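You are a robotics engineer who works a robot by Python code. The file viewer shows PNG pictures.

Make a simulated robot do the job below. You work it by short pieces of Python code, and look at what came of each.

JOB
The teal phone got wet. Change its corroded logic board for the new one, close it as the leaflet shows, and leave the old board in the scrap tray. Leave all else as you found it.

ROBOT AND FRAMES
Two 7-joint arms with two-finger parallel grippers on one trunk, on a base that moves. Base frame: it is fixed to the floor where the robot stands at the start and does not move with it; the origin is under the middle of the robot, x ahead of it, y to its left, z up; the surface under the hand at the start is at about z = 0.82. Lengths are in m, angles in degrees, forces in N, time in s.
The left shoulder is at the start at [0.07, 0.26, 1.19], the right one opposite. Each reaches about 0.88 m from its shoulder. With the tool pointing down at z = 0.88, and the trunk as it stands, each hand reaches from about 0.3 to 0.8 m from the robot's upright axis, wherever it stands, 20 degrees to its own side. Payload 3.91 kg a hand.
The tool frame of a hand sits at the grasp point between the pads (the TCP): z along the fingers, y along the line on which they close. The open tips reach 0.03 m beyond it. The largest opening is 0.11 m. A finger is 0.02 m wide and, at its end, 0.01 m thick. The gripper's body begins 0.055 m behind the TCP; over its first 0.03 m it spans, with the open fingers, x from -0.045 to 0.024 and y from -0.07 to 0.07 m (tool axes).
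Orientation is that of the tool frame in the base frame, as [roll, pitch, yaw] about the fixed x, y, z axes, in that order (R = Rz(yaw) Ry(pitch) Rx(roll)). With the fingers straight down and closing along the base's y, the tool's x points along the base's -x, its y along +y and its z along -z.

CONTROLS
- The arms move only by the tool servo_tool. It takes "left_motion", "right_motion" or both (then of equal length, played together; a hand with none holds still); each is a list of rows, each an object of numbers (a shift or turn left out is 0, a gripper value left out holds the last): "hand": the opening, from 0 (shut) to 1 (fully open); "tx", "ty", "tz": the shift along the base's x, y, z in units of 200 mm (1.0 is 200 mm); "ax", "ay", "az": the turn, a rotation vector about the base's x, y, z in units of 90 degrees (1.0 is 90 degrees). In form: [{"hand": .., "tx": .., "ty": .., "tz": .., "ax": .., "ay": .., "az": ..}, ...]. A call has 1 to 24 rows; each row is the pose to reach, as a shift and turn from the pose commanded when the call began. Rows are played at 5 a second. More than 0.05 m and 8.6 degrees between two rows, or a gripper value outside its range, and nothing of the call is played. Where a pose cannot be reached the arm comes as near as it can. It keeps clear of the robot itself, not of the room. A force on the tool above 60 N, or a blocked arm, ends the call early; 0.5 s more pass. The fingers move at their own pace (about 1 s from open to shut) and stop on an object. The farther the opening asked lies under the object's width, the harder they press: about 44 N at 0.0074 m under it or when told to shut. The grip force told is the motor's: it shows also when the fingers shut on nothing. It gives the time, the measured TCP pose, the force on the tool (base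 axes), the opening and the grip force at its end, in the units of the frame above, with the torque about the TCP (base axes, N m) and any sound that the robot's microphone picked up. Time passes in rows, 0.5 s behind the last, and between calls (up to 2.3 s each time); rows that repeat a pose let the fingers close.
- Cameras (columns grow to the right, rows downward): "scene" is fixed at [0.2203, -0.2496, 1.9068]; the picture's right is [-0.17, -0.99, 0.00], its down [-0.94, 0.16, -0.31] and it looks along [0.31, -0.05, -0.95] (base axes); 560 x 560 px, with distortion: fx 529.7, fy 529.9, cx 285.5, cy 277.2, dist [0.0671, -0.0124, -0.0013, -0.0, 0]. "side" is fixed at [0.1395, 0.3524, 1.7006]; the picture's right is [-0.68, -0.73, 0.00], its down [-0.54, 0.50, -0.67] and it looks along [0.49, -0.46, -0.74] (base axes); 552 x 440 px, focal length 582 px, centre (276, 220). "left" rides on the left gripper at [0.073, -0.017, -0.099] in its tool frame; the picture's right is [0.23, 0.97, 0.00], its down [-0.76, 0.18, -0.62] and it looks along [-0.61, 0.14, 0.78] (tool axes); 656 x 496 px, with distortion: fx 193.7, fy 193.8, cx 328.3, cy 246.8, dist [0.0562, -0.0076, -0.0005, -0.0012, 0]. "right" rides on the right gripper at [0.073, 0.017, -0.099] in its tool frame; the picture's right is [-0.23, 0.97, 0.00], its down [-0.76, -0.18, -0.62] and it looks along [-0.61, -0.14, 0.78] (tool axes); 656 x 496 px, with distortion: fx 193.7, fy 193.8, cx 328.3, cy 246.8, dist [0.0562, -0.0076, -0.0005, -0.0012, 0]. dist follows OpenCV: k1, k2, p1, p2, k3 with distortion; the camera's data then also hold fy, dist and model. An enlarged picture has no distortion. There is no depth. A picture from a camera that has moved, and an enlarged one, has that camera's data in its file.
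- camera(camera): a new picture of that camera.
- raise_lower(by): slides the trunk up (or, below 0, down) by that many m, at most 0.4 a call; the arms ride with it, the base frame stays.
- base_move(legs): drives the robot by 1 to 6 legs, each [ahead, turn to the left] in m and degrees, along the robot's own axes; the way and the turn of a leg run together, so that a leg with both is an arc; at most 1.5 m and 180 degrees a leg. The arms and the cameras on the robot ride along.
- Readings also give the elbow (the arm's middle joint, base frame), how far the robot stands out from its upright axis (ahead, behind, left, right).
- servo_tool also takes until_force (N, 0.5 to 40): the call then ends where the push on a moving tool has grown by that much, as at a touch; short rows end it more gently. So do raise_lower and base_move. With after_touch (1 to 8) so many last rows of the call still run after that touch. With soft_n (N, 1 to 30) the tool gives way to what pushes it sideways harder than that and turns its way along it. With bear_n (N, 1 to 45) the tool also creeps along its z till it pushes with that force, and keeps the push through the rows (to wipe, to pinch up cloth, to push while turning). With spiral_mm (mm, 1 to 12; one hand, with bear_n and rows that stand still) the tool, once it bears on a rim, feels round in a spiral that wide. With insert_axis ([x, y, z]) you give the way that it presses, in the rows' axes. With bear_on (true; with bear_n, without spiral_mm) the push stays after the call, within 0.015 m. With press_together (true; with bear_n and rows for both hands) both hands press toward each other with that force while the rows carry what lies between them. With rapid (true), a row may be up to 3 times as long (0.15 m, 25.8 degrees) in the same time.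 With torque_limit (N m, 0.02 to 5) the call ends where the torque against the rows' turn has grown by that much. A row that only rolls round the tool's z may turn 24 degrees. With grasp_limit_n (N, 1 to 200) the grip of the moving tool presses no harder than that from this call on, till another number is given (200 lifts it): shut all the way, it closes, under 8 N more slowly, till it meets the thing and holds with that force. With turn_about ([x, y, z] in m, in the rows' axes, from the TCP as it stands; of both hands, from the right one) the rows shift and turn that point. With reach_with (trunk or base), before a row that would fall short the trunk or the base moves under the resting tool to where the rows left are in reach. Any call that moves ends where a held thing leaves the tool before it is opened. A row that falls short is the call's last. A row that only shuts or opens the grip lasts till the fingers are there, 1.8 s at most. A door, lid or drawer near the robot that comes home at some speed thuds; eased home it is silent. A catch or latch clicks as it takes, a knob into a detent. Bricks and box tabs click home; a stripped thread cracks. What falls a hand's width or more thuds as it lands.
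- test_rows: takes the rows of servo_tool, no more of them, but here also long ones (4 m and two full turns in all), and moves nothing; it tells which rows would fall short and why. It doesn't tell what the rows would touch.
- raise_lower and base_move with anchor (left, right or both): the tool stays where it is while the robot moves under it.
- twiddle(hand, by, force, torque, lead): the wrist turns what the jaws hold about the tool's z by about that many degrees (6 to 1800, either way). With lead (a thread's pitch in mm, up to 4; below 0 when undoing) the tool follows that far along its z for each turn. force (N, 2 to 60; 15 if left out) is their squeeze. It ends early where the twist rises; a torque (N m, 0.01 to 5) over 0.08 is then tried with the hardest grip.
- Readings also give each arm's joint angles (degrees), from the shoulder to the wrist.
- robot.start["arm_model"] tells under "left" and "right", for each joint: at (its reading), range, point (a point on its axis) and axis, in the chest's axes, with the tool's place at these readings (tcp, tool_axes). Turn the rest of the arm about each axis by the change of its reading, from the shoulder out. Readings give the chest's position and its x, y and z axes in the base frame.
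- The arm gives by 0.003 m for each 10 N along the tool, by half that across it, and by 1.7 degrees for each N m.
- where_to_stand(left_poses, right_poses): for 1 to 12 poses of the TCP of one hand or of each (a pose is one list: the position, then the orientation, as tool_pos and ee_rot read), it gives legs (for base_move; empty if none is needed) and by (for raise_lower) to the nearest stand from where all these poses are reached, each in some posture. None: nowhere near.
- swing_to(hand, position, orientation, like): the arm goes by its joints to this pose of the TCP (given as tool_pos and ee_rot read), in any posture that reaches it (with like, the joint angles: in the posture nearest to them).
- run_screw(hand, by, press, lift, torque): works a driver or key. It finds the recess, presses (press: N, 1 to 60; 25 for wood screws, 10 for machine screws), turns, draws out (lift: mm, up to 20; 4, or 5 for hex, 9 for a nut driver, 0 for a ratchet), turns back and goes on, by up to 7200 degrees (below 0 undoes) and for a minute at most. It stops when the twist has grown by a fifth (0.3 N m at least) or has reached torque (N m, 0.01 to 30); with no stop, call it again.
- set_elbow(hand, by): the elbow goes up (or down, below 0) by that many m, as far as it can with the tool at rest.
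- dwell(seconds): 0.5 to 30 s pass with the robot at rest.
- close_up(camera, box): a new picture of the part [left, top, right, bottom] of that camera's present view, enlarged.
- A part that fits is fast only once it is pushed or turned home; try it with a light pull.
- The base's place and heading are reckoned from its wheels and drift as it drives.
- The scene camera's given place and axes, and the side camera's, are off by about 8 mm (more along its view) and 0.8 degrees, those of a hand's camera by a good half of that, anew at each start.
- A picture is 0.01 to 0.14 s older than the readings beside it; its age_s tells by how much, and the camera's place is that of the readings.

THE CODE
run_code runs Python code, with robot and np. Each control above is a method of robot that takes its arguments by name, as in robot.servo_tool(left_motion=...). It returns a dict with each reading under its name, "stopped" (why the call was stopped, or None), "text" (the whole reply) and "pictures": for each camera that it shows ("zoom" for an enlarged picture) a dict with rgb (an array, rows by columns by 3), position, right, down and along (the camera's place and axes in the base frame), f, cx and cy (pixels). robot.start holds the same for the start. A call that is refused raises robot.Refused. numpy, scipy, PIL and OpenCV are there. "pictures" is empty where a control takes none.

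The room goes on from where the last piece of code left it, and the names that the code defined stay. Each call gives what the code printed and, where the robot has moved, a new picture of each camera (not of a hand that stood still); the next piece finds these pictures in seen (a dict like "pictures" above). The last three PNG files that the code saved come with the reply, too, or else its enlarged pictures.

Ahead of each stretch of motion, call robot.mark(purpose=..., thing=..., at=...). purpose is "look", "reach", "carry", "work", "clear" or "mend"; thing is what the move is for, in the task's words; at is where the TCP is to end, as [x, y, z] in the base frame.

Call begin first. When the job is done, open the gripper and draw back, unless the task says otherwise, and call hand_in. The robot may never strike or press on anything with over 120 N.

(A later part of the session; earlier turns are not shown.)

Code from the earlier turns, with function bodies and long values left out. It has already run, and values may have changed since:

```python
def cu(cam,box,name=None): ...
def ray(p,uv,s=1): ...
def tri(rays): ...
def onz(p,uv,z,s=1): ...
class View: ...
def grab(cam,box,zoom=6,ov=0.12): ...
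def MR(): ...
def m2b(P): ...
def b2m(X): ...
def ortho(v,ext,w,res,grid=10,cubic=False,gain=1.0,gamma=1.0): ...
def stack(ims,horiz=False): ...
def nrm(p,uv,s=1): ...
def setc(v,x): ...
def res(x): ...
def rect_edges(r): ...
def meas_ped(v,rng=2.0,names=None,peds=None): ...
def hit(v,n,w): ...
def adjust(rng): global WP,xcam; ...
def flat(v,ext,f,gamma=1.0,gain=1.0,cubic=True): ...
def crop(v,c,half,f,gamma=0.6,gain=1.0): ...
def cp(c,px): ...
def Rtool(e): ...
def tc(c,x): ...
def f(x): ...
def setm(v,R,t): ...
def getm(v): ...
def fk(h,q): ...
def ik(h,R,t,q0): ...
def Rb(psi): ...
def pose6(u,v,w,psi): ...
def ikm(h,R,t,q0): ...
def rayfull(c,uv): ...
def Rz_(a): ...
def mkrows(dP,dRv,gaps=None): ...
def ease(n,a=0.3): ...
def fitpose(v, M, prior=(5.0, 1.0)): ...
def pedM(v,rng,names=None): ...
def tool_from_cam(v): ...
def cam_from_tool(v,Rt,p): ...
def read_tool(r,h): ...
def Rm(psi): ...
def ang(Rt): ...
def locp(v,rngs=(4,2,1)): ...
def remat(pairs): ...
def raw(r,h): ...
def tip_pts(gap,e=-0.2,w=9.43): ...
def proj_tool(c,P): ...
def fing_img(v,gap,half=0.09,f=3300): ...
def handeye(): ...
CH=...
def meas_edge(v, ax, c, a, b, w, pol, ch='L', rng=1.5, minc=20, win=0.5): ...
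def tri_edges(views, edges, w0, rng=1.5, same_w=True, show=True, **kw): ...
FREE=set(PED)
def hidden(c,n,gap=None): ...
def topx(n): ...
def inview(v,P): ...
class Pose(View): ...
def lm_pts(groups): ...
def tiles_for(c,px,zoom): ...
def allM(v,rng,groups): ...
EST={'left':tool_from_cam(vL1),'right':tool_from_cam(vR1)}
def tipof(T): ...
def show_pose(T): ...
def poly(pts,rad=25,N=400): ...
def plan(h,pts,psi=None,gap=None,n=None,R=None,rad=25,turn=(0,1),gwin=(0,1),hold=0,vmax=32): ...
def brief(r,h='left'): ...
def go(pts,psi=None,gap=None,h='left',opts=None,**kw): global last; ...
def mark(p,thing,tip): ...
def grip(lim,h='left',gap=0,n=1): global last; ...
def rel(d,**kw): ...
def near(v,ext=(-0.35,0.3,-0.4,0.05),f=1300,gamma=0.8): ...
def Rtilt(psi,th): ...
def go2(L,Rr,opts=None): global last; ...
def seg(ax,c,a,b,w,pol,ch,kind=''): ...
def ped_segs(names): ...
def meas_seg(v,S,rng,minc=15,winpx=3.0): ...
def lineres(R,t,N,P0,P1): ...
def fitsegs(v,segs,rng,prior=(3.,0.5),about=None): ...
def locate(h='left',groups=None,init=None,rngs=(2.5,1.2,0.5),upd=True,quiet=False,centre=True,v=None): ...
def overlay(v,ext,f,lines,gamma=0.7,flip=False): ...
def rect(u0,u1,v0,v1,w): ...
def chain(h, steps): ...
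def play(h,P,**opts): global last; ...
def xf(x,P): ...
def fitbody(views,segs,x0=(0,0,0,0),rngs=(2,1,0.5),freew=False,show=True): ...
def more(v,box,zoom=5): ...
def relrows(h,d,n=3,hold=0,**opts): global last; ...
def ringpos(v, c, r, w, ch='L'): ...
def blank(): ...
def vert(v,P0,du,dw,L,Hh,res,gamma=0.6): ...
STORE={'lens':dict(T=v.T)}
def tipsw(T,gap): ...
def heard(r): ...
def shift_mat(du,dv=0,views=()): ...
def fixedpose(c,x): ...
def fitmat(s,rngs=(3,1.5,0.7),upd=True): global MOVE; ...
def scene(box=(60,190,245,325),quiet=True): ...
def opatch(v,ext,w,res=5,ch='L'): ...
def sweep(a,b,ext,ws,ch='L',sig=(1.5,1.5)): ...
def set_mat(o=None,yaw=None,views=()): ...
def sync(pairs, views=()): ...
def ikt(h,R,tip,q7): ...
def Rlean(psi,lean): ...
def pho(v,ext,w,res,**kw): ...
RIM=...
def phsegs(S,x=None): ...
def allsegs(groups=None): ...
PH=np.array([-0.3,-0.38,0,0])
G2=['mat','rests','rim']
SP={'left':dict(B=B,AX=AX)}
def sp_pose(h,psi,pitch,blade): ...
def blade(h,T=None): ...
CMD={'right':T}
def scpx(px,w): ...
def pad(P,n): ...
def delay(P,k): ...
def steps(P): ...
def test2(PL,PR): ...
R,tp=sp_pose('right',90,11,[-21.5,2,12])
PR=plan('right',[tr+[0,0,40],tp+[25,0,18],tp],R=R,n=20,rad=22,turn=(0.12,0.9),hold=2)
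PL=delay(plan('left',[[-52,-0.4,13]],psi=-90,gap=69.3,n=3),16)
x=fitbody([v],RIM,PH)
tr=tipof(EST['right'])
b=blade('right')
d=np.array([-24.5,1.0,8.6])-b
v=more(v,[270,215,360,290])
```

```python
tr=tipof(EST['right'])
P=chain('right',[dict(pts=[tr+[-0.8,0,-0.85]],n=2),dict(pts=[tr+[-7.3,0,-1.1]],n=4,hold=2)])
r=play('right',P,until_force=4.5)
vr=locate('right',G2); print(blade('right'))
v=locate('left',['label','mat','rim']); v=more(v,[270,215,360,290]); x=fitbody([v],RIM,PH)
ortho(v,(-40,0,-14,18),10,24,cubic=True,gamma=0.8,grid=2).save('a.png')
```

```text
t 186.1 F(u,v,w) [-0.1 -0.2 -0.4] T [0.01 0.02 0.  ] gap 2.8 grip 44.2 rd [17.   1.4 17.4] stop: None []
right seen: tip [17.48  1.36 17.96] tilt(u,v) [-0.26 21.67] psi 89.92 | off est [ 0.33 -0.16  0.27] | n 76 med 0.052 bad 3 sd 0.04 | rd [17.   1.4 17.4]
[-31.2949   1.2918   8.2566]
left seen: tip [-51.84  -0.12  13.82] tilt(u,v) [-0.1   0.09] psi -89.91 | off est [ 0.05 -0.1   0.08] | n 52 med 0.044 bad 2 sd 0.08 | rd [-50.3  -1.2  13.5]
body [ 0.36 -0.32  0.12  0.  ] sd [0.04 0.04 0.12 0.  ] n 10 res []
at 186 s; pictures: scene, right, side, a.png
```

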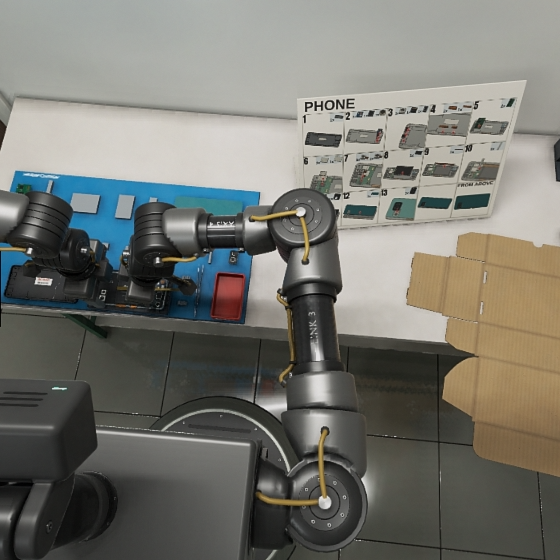

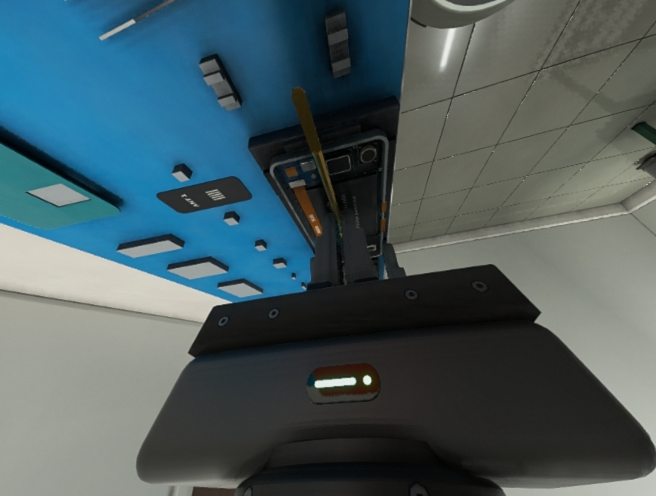

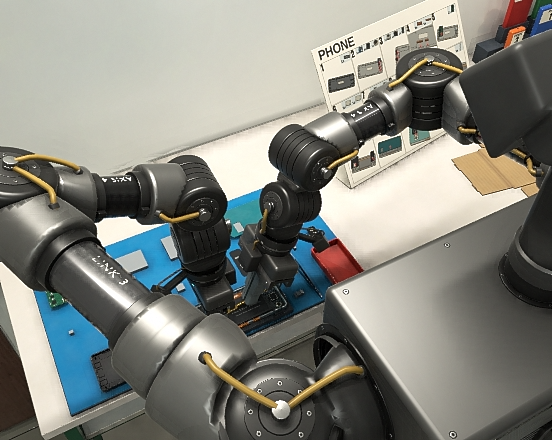

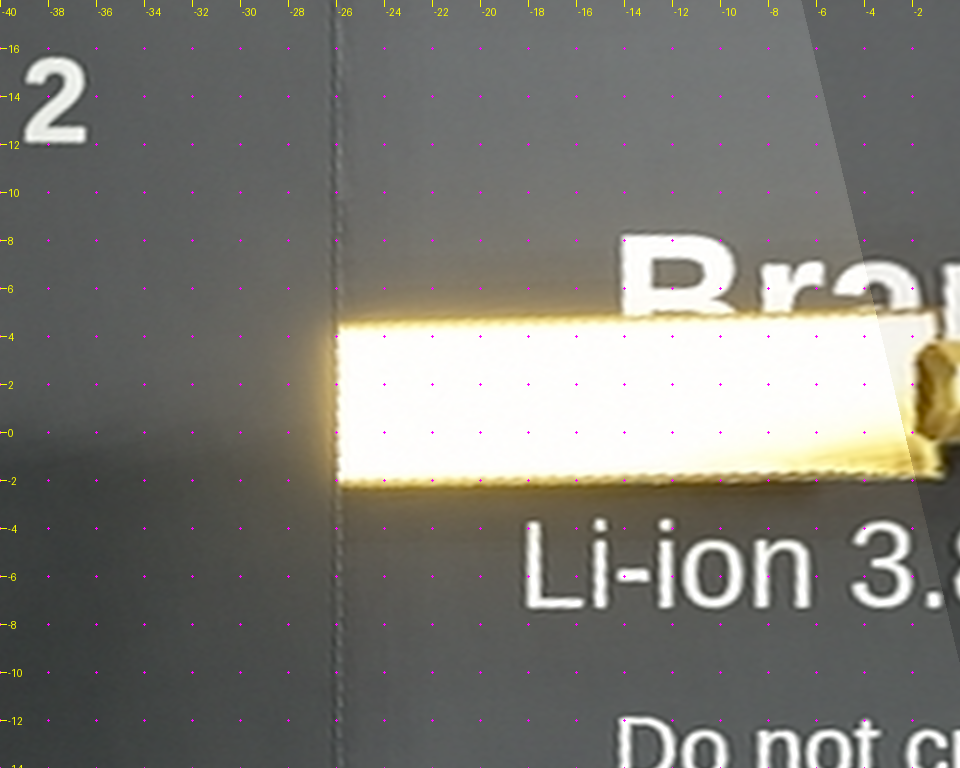

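```python
tr=tipof(EST['right']); t=tipof(EST['left'])
PL=plan('left',[[-51.5,-0.5,7.9]],n=4,hold=1)
PR=delay(plan('right',[tr+[-1.2,0,6.5]],n=6,hold=2),6)
mark('work','upper inner cover, pried up',tr+[-1.2,0,6.5])
r=go2(PL,PR); CMD['left']=PL[1]
vr=locate('right',G2); print(blade('right'))
v=locate('left',['label','mat','rim']); v=more(v,[250,190,410,290]); x=fitbody([v],RIM,PH)
ortho(v,(-85,-10,-42,42),10.7,10,cubic=True,gamma=0.7,grid=5).save('a.png')
```

```text
t 189.0 F(u,v,w) [-1.  -0.8  8.2] T [-0.04  0.01 -0.04] gap 68.6 grip 0.0 rd [-51.5   1.2  11.9] stop: None ['heard: pop']
t 189.0 F(u,v,w) [-0.2 -0.2  0.2] T [0.01 0.01 0.01] gap 2.8 grip 44.4 rd [16.9  0.6 25. ] stop: None ['heard: pop']
right seen: tip [16.66  0.68 24.67] tilt(u,v) [-0.17 21.98] psi 89.48 | off est [ 0.38 -0.68  0.21] | n 73 med 0.051 bad 0 sd 0.04 | rd [16.9  0.6 25. ]
[-32.1663   0.9431  15.2309]
left seen: tip [-51.72   0.23  11.29] tilt(u,v) [-0.01  0.09] psi -89.92 | off est [-0.22  0.73  3.39] | n 50 med 0.042 bad 2 sd 0.08 | rd [-51.5   1.2  11.9]
body [ 0.33 -0.23  0.03  0.  ] sd [0.03 0.04 0.1  0.  ] n 10 res []
at 189 s; pictures: scene, right, side, a.png
```

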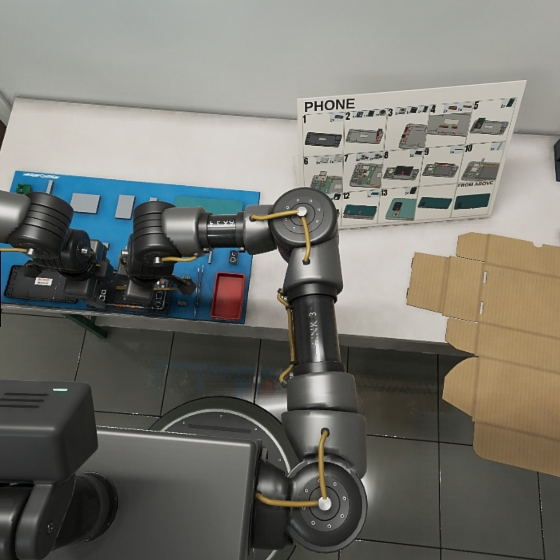

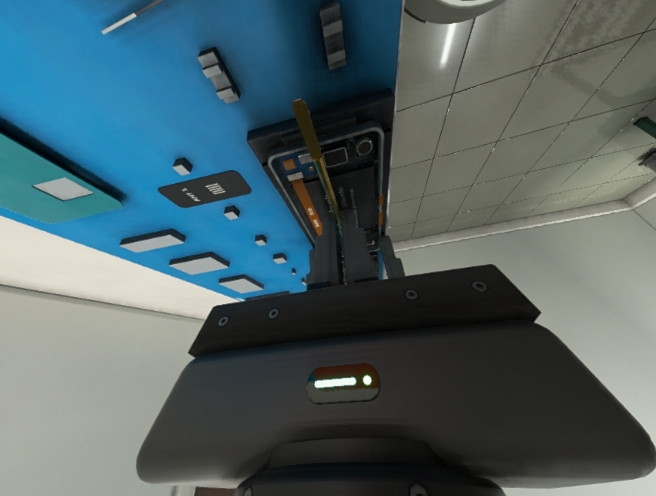

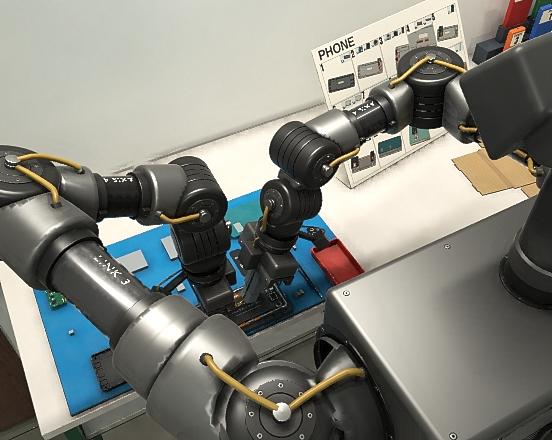

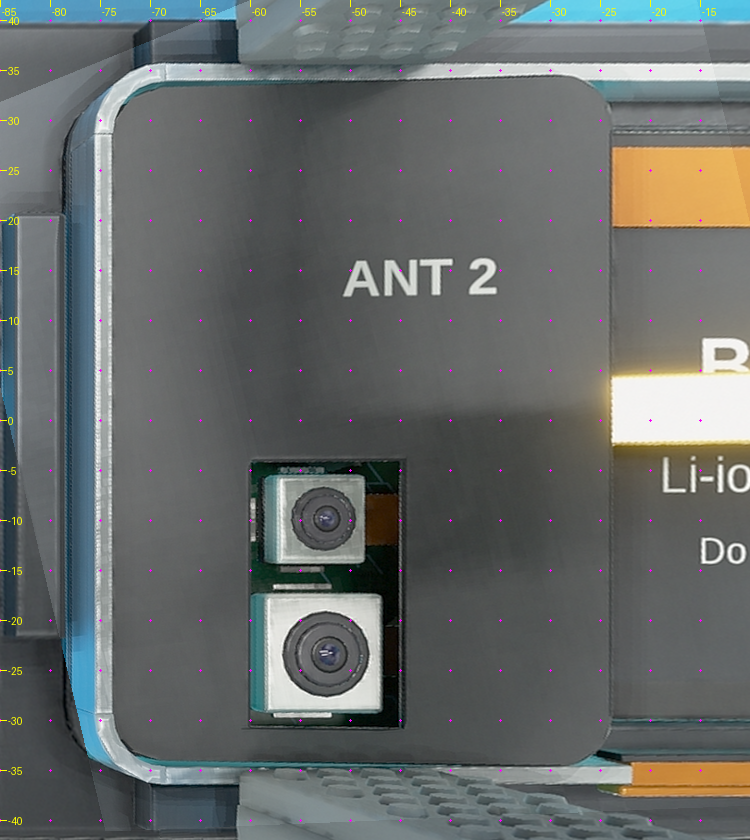

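```python
tr=tipof(EST['right'])
EST['left']=CMD['left']
PL=plan('left',[tipof(CMD['left'])+[1.0,0,3.3]],n=3,hold=1)
PR=plan('right',[tr+[-0.5,0,2.0]],n=3)
mark('reach','upper inner cover',tipof(PL[1]))
r=go2(PL,PR)
v=locate('left',['label','mat','rim'])
r=grip(12,'left',gap=55,n=2)
v=locate('left',['label','mat','rim']); v=more(v,[250,190,410,290]); x=fitbody([v],RIM,PH)
ortho(v,(-85,-10,-42,42),10.7,10,cubic=True,gamma=0.7,grid=5).save('a.png')
```

```text
t 189.9 F(u,v,w) [-0.5  0.1  0.9] T [0.07 0.04 0.04] gap 68.6 grip 0.0 rd [-50.5  -0.   11.9] stop: None []
t 189.9 F(u,v,w) [-0.2  0.2 -0.3] T [-0.04 -0.02  0.  ] gap 2.8 grip 43.3 rd [18.3  0.7 24.9] stop: None []
left seen: tip [-50.79  -0.34  11.33] tilt(u,v) [-0.03  0.1 ] psi -89.89 | off est [-0.29  0.16  0.13] | n 49 med 0.038 bad 2 sd 0.08 | rd [-50.5  -0.   11.9]
t 190.7 F(u,v,w) [-0.1  0.7 -0.1] T [ 0.    0.   -0.01] gap 67.1 grip 13.4 rd [-50.3   0.   11.9] stop: None []
left seen: tip [-50.57  -0.31  11.28] tilt(u,v) [0.01 0.08] psi -89.92 | off est [ 0.21  0.03 -0.05] | n 51 med 0.037 bad 2 sd 0.08 | rd [-50.3   0.   11.9]
body [ 0.3  -0.29  0.04  0.  ] sd [0.04 0.04 0.11 0.  ] n 10 res []
at 191 s; pictures: scene, side, a.png
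```

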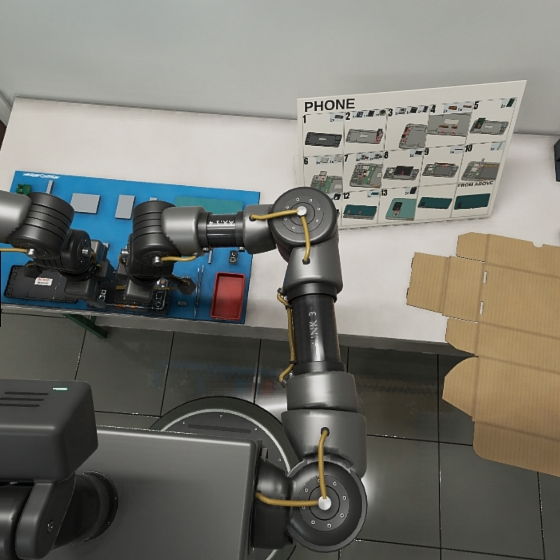

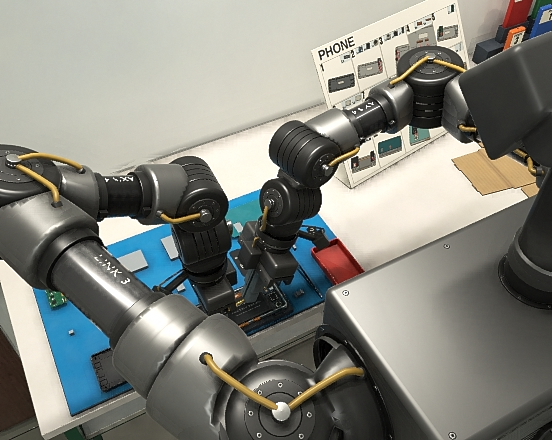

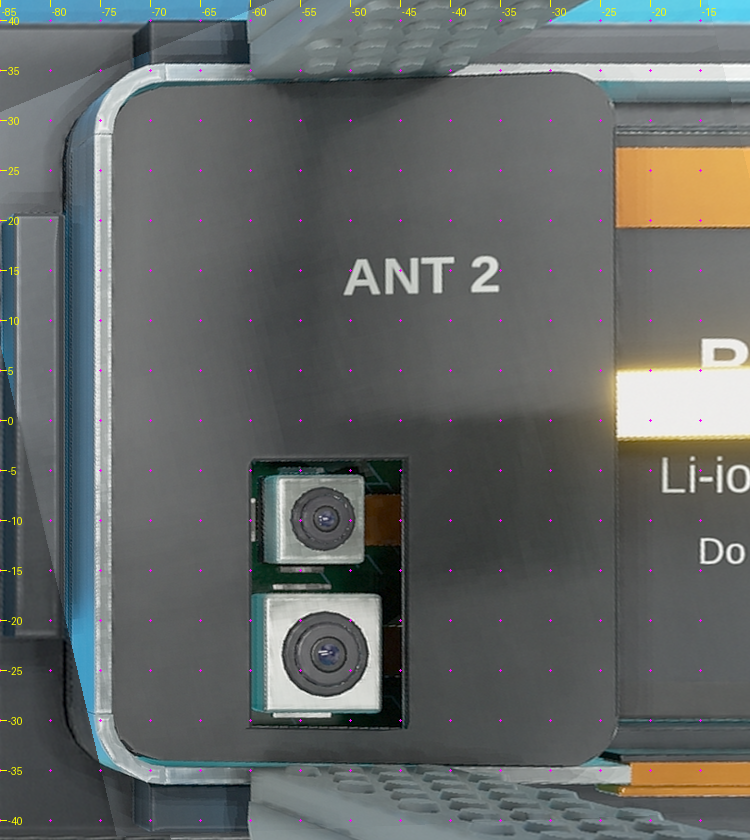

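```python
tr=tipof(EST['right']); t=tipof(EST['left'])
STORE['ucov_pick']=(EST['left'],PH.copy())
dst=np.array([-50.3,193,2.6])
PL=plan('left',[t+[0,0,24],[dst[0],dst[1],30],dst],psi=-90,n=15,rad=20,hold=1)
PR=plan('right',[tr+[8,0,0.5],tr+[22,0,10]],n=6,rad=5)
test2(PL,PR)
mark('carry','upper inner cover',dst)
r=go2(PL,PR)
FREE.discard('ucov')
v=locate('left',['label','mat'])
v=more(v,[250,170,410,290])
ortho(v,(-85,-10,150,236),2,8,cubic=True,gamma=0.7,grid=5).save('a.png')
s=scene(); ortho(s,(-80,20,-40,40),8,10,grid=10,cubic=True,gamma=0.7).save('b.png')
```

```text
(16, np.float64(22.0), np.float64(0.01)) (6, np.float64(5.9), np.float64(0.0)) every row is in reach
t 194.1 F(u,v,w) [ 0.2 -0.5 -0.9] T [0.   0.02 0.  ] gap 67.1 grip 12.5 rd [-50.4 193.9   3.5] stop: None []
t 194.1 F(u,v,w) [ 0.3 -0.2  0.6] T [0.02 0.04 0.  ] gap 2.8 grip 44.3 rd [38.9  1.3 35.9] stop: None []
left seen: tip [-50.8  192.77   2.86] tilt(u,v) [0.   0.06] psi -89.98 | off est [-0.5  -0.23  0.26] | n 27 med 0.033 bad 0 sd 0.05 | rd [-50.4 193.9   3.5]
at 194 s; pictures: scene, right, left, side, a.png, b.png
```

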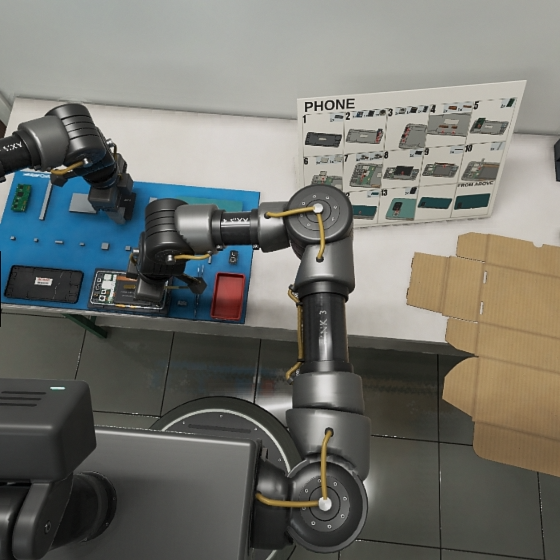

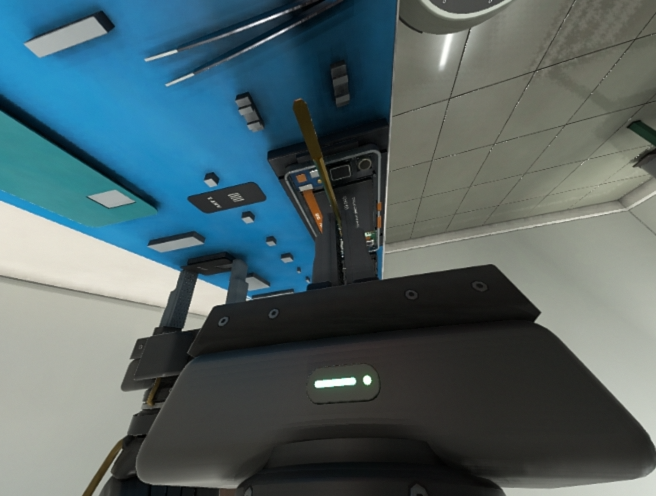

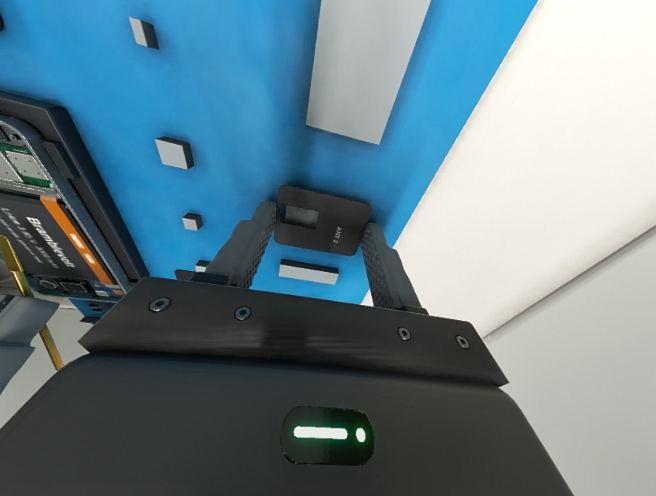

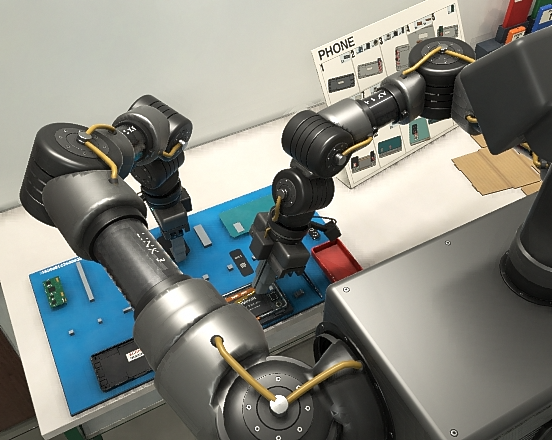

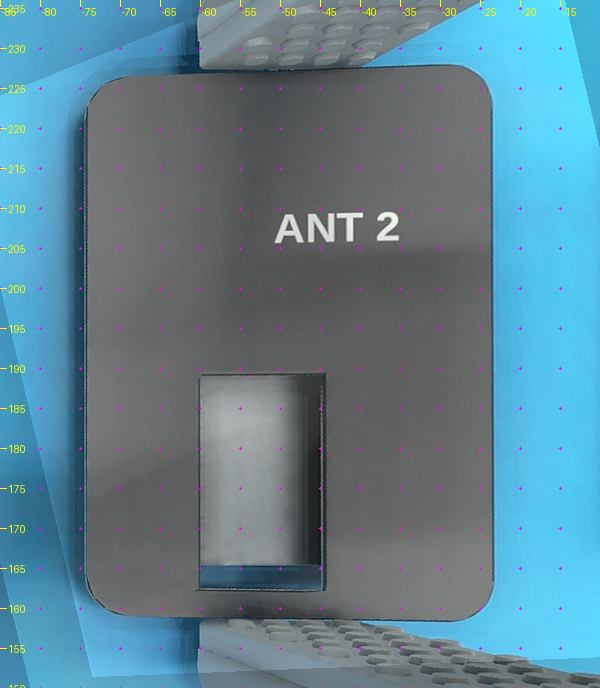

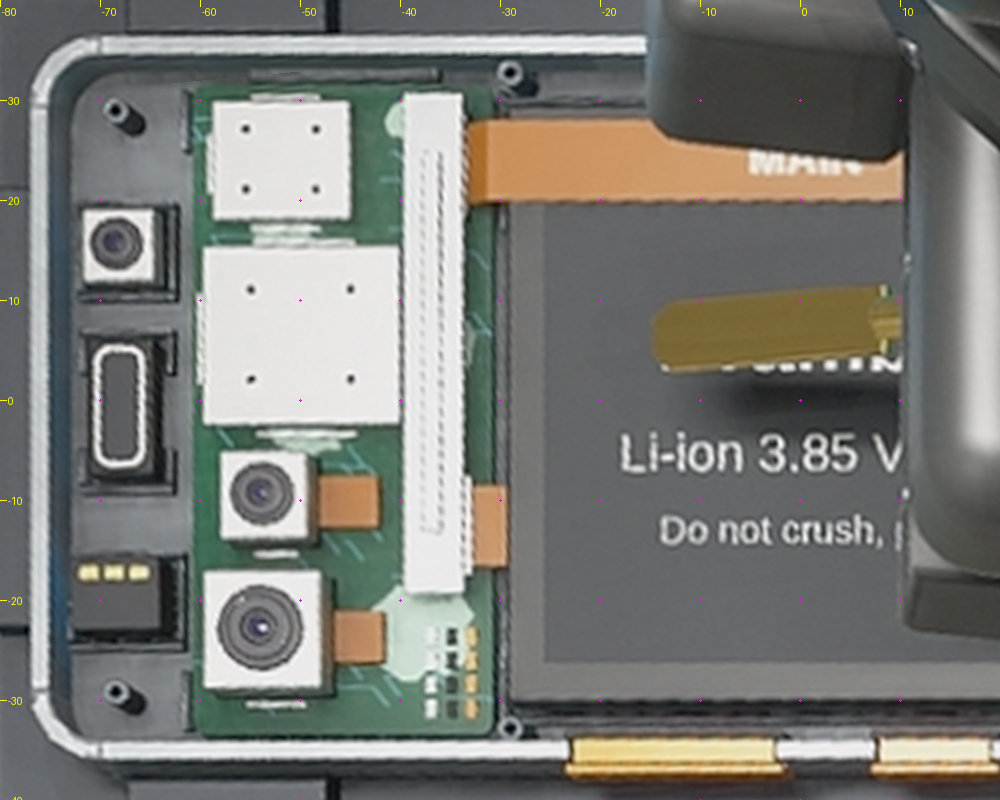

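```python
t=tipof(EST['left'])
vA=more(v,[0,95,110,260])   # oblique look into the phone from the stand
rows,T=plan('left',[[t[0]+0.3,193,1.1]],n=2,hold=1)
rows+=[dict(rows[-1],hand=75/110)]*2
r=play('left',(rows,T))
v=locate('left',['label','mat']); v=more(v,[250,170,410,290])
ortho(v,(-85,-10,150,236),0.8,8,cubic=True,gamma=0.7,grid=5).save('a.png')
STORE['ucov']=EST['left']
s1=s
```

```text
t 195.3 F(u,v,w) [-0.8 -0.6 -0.7] T [-0.01  0.03 -0.03] gap 75.2 grip 0.1 rd [-49.3 192.1   0.2] stop: None []
left seen: tip [-49.85 192.99   0.4 ] tilt(u,v) [0.01 0.08] psi -89.97 | off est [ 0.65 -0.01 -0.7 ] | n 27 med 0.031 bad 0 sd 0.05 | rd [-49.3 192.1   0.2]
at 195 s; pictures: scene, left, side, a.png
```

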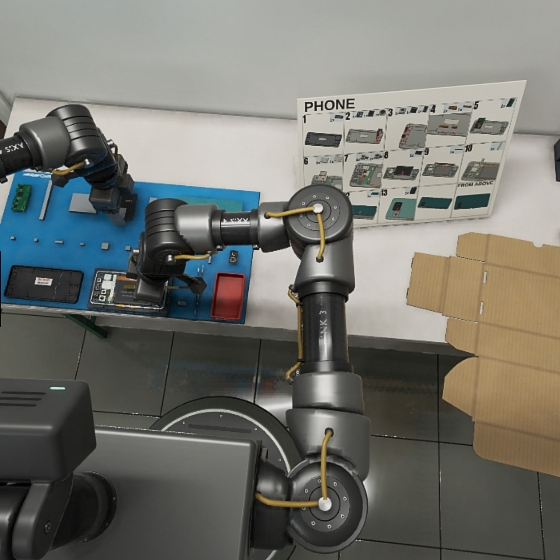

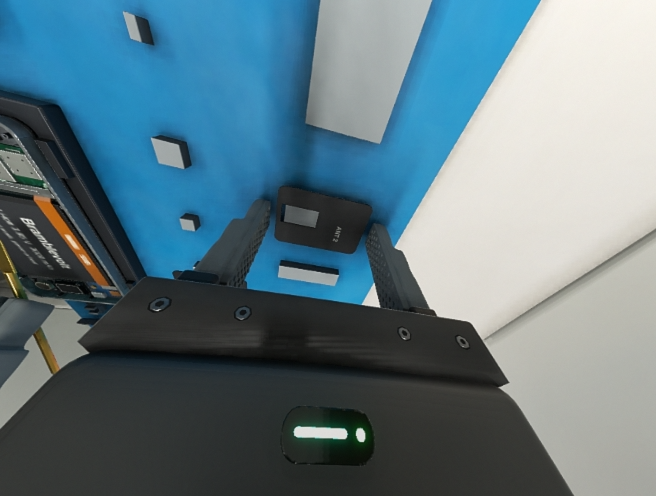

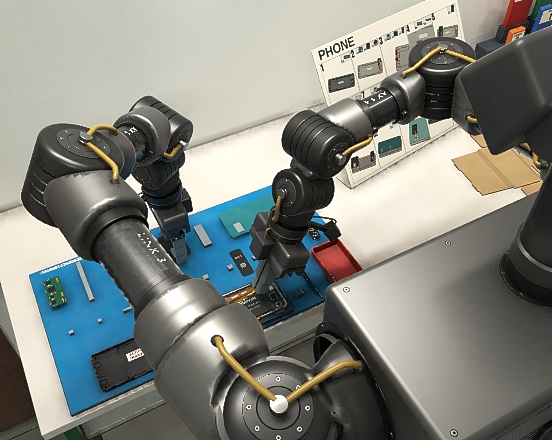

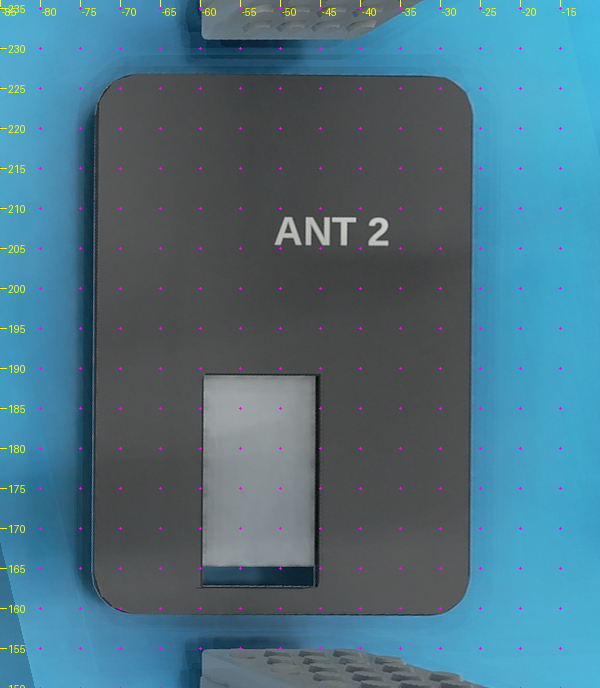

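```python
t=tipof(EST['left'])
dst=np.array([-37,5,20])
mark('reach','metal bracket',dst)
r=go([t+[0,0,32],[-37,5,36],dst],psi=-90,gap=60,n=14,rad=16,gwin=(0.25,0.9),hold=1)
v=locate('left',['label','mat','rim']); v=more(v,[255,150,400,260],6); x=fitbody([v],RIM,PH); PH[:]=x
vB=v
ortho(v,(-80,-20,-40,40),8,13,cubic=True,gamma=0.8,grid=5).save('a.png')
near(v,(-0.35,0.3,-0.48,0.05),1500).save('b.png')
```

```text
t 198.5 F(u,v,w) [ 0.  -0.4 -0.7] T [ 0.05 -0.01 -0.01] gap 59.8 grip 0.1 rd [-36.    5.5  20.3] stop: None []
left seen: tip [-37.12   5.37  20.16] tilt(u,v) [ 0.05 -0.18] psi -89.76 | off est [-0.12  0.37  0.16] | n 46 med 0.043 bad 0 sd 0.08 | rd [-36.    5.5  20.3]
body [ 0.27 -0.31  0.11  0.  ] sd [0.06 0.03 0.04 0.  ] n 18 res []
at 199 s; pictures: scene, left, side, a.png, b.png
```

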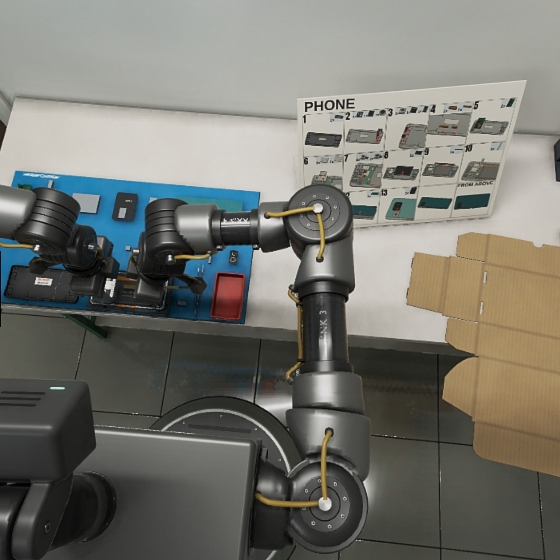

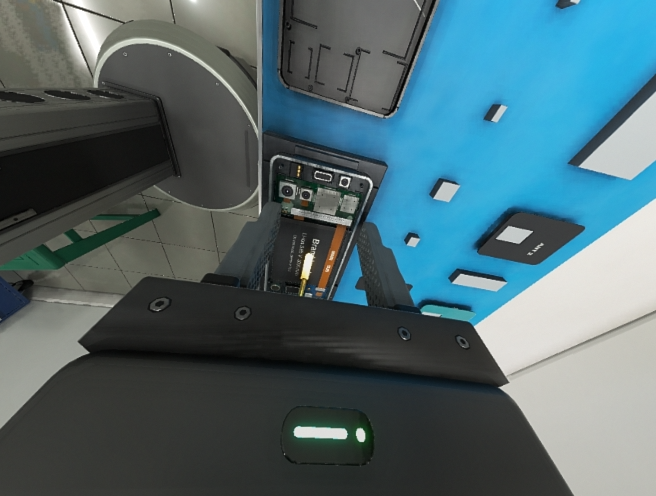

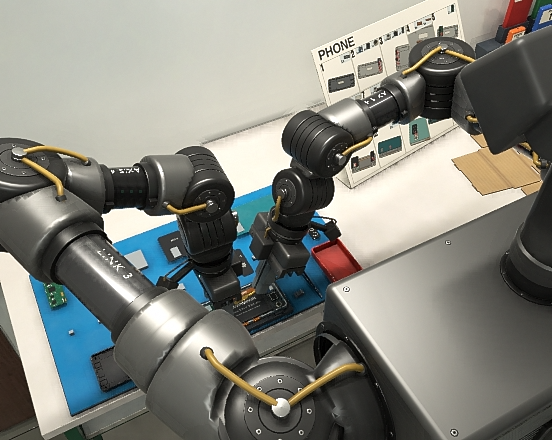

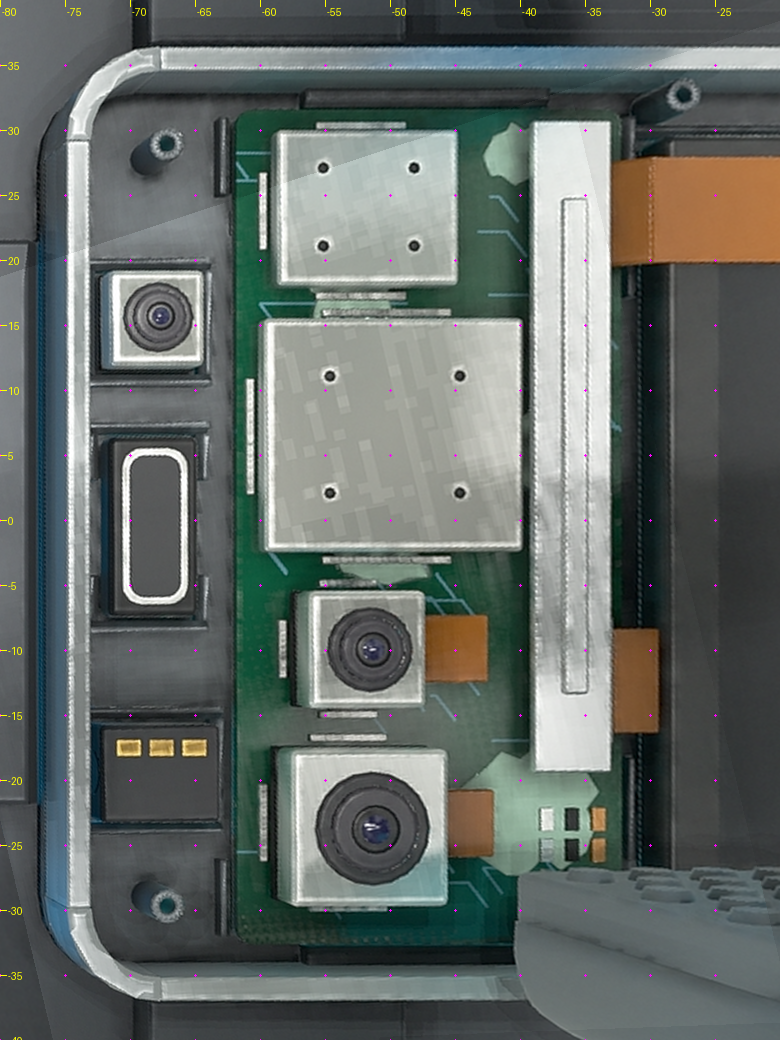

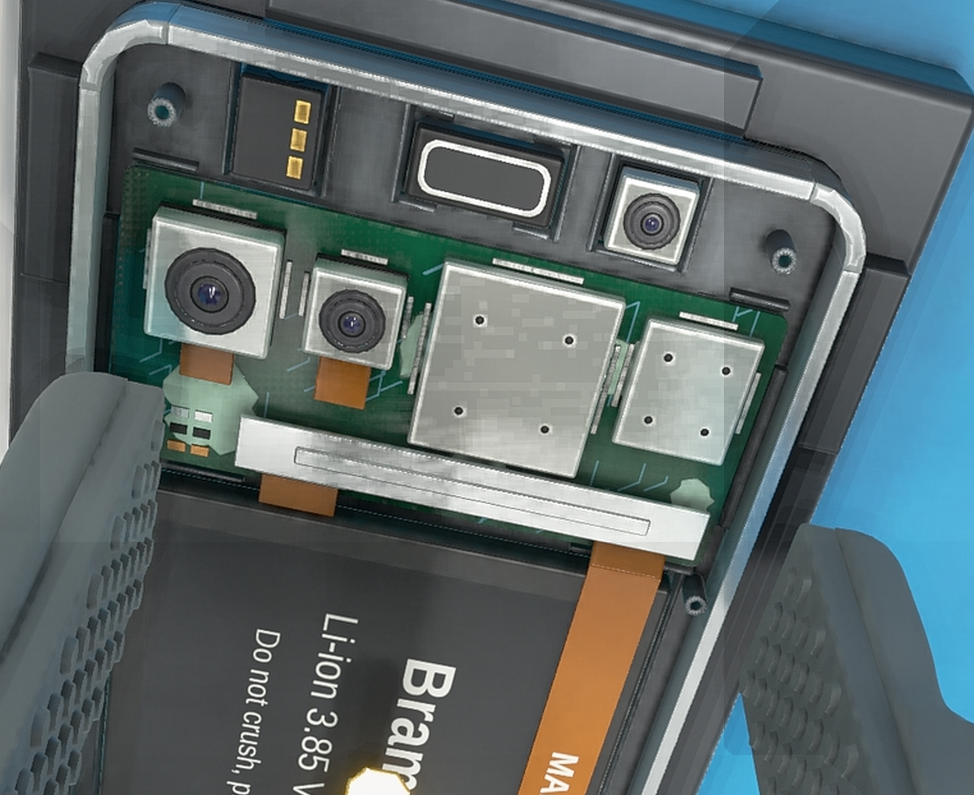

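```python
print(list(CH)); print(getm(s1)[1],getm(vA)[1],getm(vB)[1])
ws=np.arange(2,12.5,0.05)
for nm,ext in dict(brk_end=(-41,-31,-22,-10),brk_far=(-41,-31,22,32),shL=(-57,-43,0,13),shS=(-57,-47,19,29),camL=(-57,-47,-28,-19),camS=(-56,-49,-13,-6),board_chips=(-40,-32,-26,-21.5),tabL=(-45,-41.5,-27,-20),tabS=(-46,-41,-13,-6),batTab=(-32.5,-28.5,-17.5,-7),front=(-71,-64,12,20),ear=(-72,-64,-7,6),sens=(-72,-64,-20,-15)).items():
    print(nm,sweep(s1,vB,ext,ws),sweep(vA,vB,ext,ws))
stack([ortho(q,(-80,-20,-40,40),8,8,cubic=True,gamma=0.8,grid=5) for q in (s1,vA,vB)],True).save('a.png')
```

```text
['R', 'G', 'B', 'L', 'GR', 'RB', 'BR']
[ 360.9352 -302.3852 1072.9941] [-128.2259  179.8996  129.3399] [-115.0326   -7.8947  146.3037]
brk_end (8.5, 0.92) (2.0, 0.0)
brk_far (8.8, 0.97) (6.45, 0.52)
shL (8.25, 0.3) (11.0, 0.5)
shS (12.45, 0.57) (10.35, 0.58)
camL (11.0, 0.93) (2.0, 0.0)
camS (10.6, 0.94) (2.0, 0.0)
board_chips (6.7, 0.85) (2.0, 0.0)
tabL (6.95, 0.79) (2.0, 0.0)
tabS (7.95, 0.83) (2.0, 0.0)
batTab (7.85, 0.96) (5.55, 0.0)
front (8.65, 0.92) (7.4, 0.07)
ear (7.9, 0.85) (2.0, 0.0)
sens (9.2, 0.89) (2.0, 0.0)
at 199 s; pictures: a.png
```

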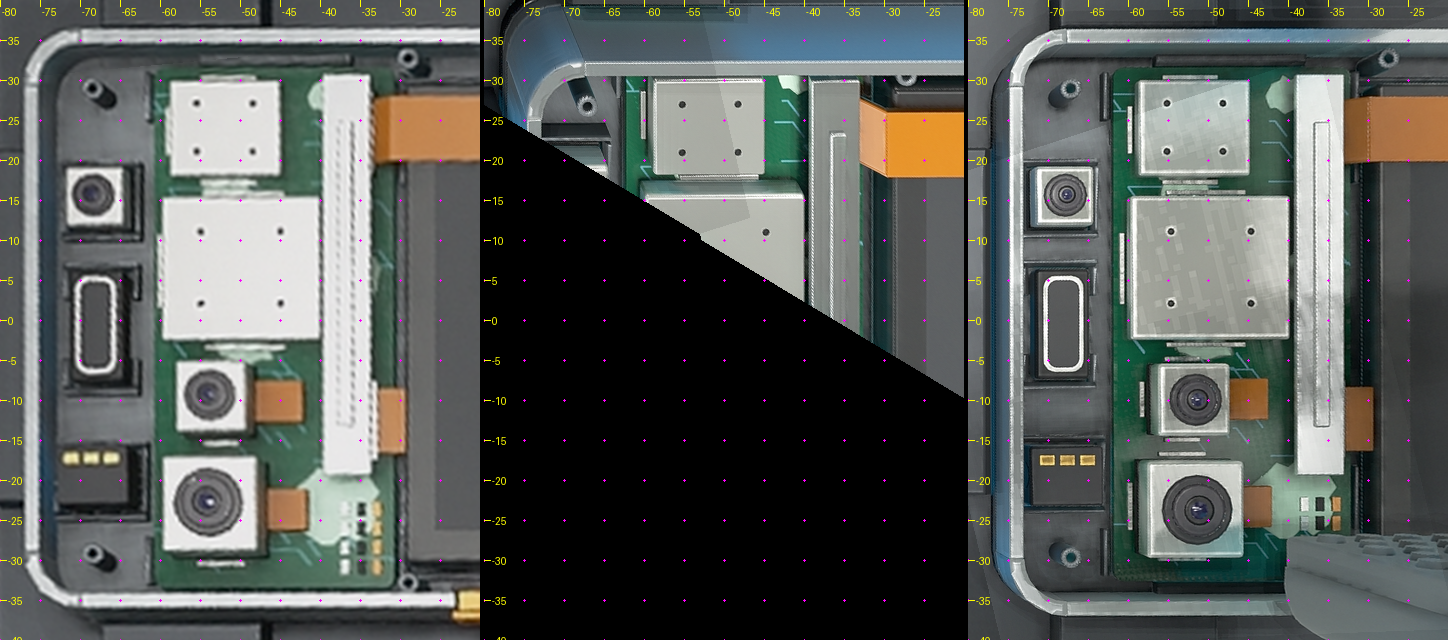

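```python
VS=[s1,vA,vB]
def T_(nm,edges,w0,views=None,**kw):
    print(nm,end=' '); 
    try: return tri_edges(views or VS,edges,w0,**kw)
    except Exception as e: print('fail',e)
T_('rim',[(0,-73.7,-20,20,-1,'L'),(1,33.7,-62,-35,1,'L'),(1,-34.3,-62,-45,-1,'L')],10.87,rng=0.8)
T_('brk',[(0,-39.5,-18,-4,1,'R'),(0,-39.5,17,24,1,'R'),(0,-33.5,-6,17,-1,'R'),(1,-19,-38.5,-34.5,1,'B'),(1,30.6,-38.5,-34.5,-1,'R')],8.6,rng=0.8)
T_('shS',[(0,-58.8,27.3,29.5,1,'R'),(0,-44.8,19,29,-1,'R'),(1,18,-48,-45.5,1,'R'),(1,30,-48,-45.5,-1,'R')],8,rng=0.8)
T_('shL',[(0,-59.8,11.5,15,1,'R'),(1,-2.4,-44.5,-41,1,'R'),(1,15.6,-44.5,-41,-1,'R')],8,rng=0.8)
T_('camL',[(0,-46.8,-28.5,-18,-1,'B'),(1,-17.2,-57,-48,-1,'R'),(1,-29.2,-50,-47.5,1,'R')],10.2,rng=0.8)
T_('camS',[(0,-48.2,-13.5,-6,-1,'B'),(1,-5.2,-51,-49,-1,'R'),(1,-14.2,-51,-49,1,'R')],9.7,rng=0.8)
T_('tabS',[(0,-42.4,-11.5,-8,-1,'R'),(1,-7.3,-46,-43,-1,'R'),(1,-12.3,-46,-43,1,'R')],7.8,rng=0.8)
T_('tabL',[(1,-20.8,-45,-43,-1,'RB'),(1,-25.8,-45,-43,1,'RB'),(0,-41.8,-25,-22,-1,'RB')],7.5,rng=0.8)
T_('batTab',[(0,-29.4,-15,-9,-1,'RB'),(1,-8.4,-32,-30,-1,'RB'),(1,-16.4,-32,-30,1,'RB')],7.9,rng=0.8)
T_('board',[(0,-61,-12,0,1,'GR'),(0,-61,13,22,1,'GR'),(0,-31,-5,15,-1,'GR'),(1,31.6,-47,-41,-1,'GR'),(1,-32.5,-58,-45,1,'GR')],6.3,rng=1.0,minc=8)
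stack([ortho(q,(-66,-24,-36,36),6.3,12,cubic=True,gamma=0.7,grid=5) for q in (s1,vB)],True).save('a.png')
```

```text
rim c [-74.01  33.78 -34.75] w 10.8 res [((0, 2), 0.12), ((2, 2), -0.12)] n [2 2 2]
brk c [-39.27 -39.42 -33.44 -19.31  30.52] w 8.51 res [((0, 0), 0.16), ((1, 1), 0.34), ((2, 0), -0.16), ((2, 1), -0.21)] n [2 3 2 2 3]
shS c [-58.62 -44.99  18.19  29.91] w 8.08 res [((0, 3), 0.1), ((1, 0), 0.23), ((1, 2), 0.15), ((1, 3), -0.4), ((2, 0), -0.12), ((2, 2), -0.16)] n [3 3 3 3]
shL c [-59.64  -2.19  15.49] w 7.78 res [((0, 1), 0.1), ((2, 1), -0.1)] n [2 2 3]
camL c [-46.95 -17.61 -29.3 ] w 10.61 res [((0, 1), 0.23), ((2, 1), -0.23)] n [2 2 2]
camS c [-47.85  -5.45 -14.01] w 9.03 res [] n [1 1 2]
tabS c [-42.34  -7.44 -12.47] w 7.63 res [((0, 1), 0.12), ((2, 1), -0.12)] n [2 2 2]
tabL c [-20.88 -26.06 -41.76] w 7.42 res [] n [2 2 2]
batTab c [-29.31  -8.48 -16.51] w 7.91 res [((0, 2), 0.13), ((2, 2), -0.13)] n [2 2 2]
board c [-61.29 -61.3  -31.23  32.07 -33.19] w 6.46 res [] n [2 2 2 2 1]
at 199 s; pictures: a.png
```

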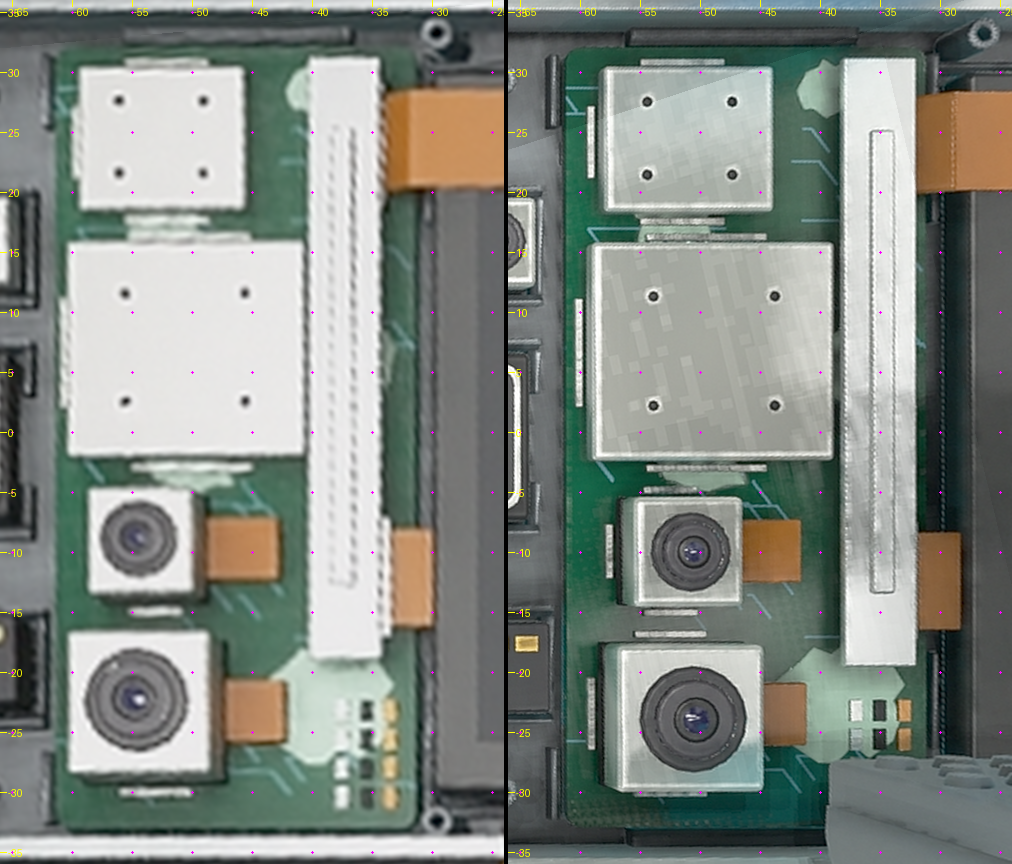

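```python
vB=more(vB,[280,240,335,300],6)
vr=locate('right',G2); print(blade('right'))
stack([ortho(q,(-18,22,-8,12),25,24,cubic=True,gamma=0.9,grid=2) for q in (s1,vB)]).save('a.png')
```

```text
right seen: tip [38.38  1.65 35.93] tilt(u,v) [-0.22 21.91] psi 89.48 | off est [ 0.22  0.97 -0.74] | n 73 med 0.048 bad 1 sd 0.03 | rd [39.   1.4 35.9]
[-10.4356   1.8883  26.4273]
at 199 s; pictures: a.png
```

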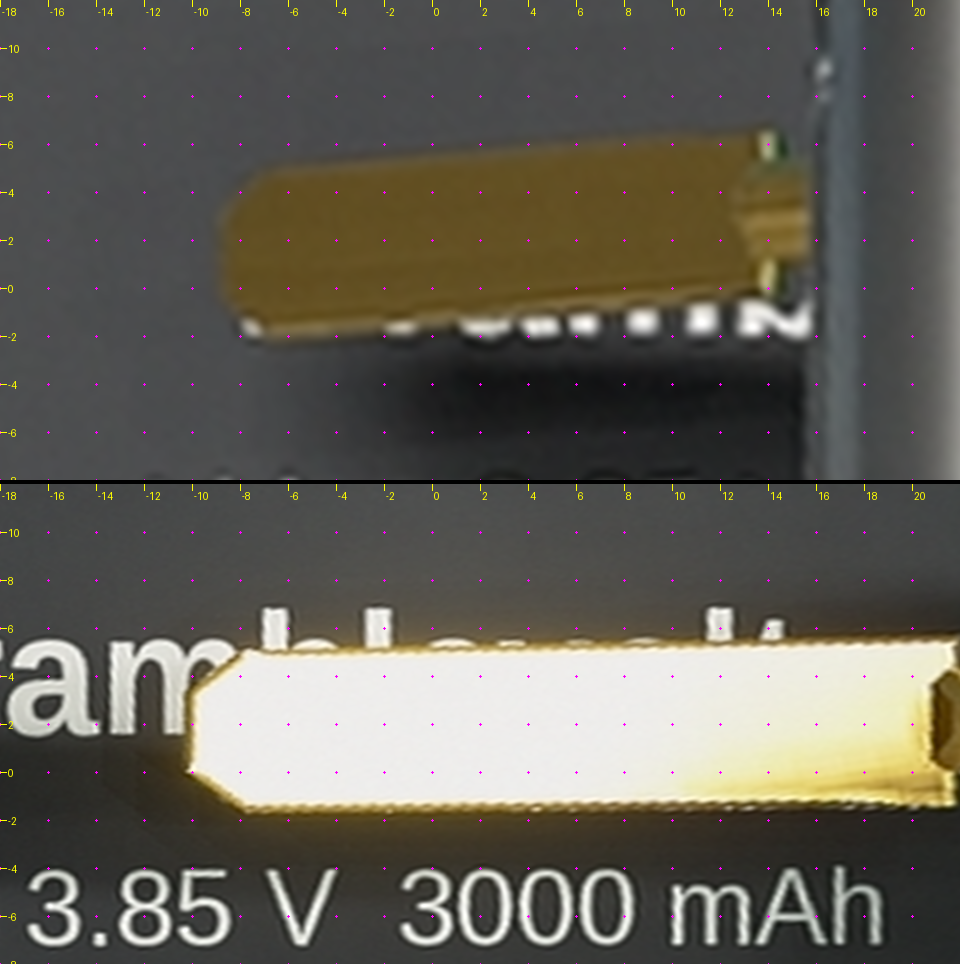

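```python
def set_blade(tip,pitch,h='right'):
    T=EST[h]; B=T[0].T@(np.array(tip,float)-T[1]); d=-T[0][:,0].copy(); d[2]=0; d/=np.linalg.norm(d)
    AX=T[0].T@(d*np.cos(np.radians(pitch))+[0,0,-np.sin(np.radians(pitch))]); AX[1]=0; AX/=np.linalg.norm(AX); SP[h]=dict(B=B,AX=AX); print(SP[h])
set_blade([-9.23,1.6,23.93],13.9)
# rear tip of the tool in the right camera, to follow slips in the grip
vr=more(vr,[270,70,340,130],6); flat(vr,(-0.25,-0.02,-0.85,-0.55),2000).save('b.png'); vr_ref=vr
R,tp=sp_pose('right',90,18,[-30.2,5.65,11.2]); print(tp)
PL=plan('left',[[-59,-0.45,13.2]],psi=-90,gap=67,n=5,hold=1)
PR=delay(plan('right',[tp],R=R,n=6,hold=2),2)
test2(PL,PR)
mark('reach','metal bracket, with the pry tool',tp)
r=go2(PL,PR)
v=locate('left',['label','mat','rim']); v=more(v,[270,190,380,290],6)
vr=locate('right',G2); print(blade('right'))
ortho(v,(-46,-6,-8,20),8.6,24,cubic=True,gamma=0.9,grid=2).save('a.png')
```

```text
{'B': array([-39.6943,   0.2634,  58.8995]), 'AX': array([-0.811 ,  0.    ,  0.5851])}
[16.4309  5.9134 26.5748]
(6, np.float64(6.7), np.float64(0.09)) (10, np.float64(6.1), np.float64(0.99)) every row is in reach
t 200.6 F(u,v,w) [-0.3  0.2 -0.1] T [0.03 0.01 0.02] gap 67.4 grip 0.1 rd [-56.   -0.5  12.8] stop: None []
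t 200.6 F(u,v,w) [-0.1 -0.2 -0.3] T [-0.02  0.01  0.  ] gap 2.8 grip 44.1 rd [17.4  7.1 27.6] stop: None []
left seen: tip [-58.37  -0.42  13.04] tilt(u,v) [-0.13  0.21] psi -90.01 | off est [ 0.63  0.03 -0.16] | n 42 med 0.049 bad 0 sd 0.09 | rd [-56.   -0.5  12.8]
right seen: tip [15.63  6.11 26.71] tilt(u,v) [ 0.28 17.87] psi 90.07 | off est [-0.8   0.2   0.14] | n 61 med 0.040 bad 1 sd 0.04 | rd [17.4  7.1 27.6]
[-31.0121   5.942   11.385 ]
at 201 s; pictures: scene, right, left, side, b.png, a.png
```

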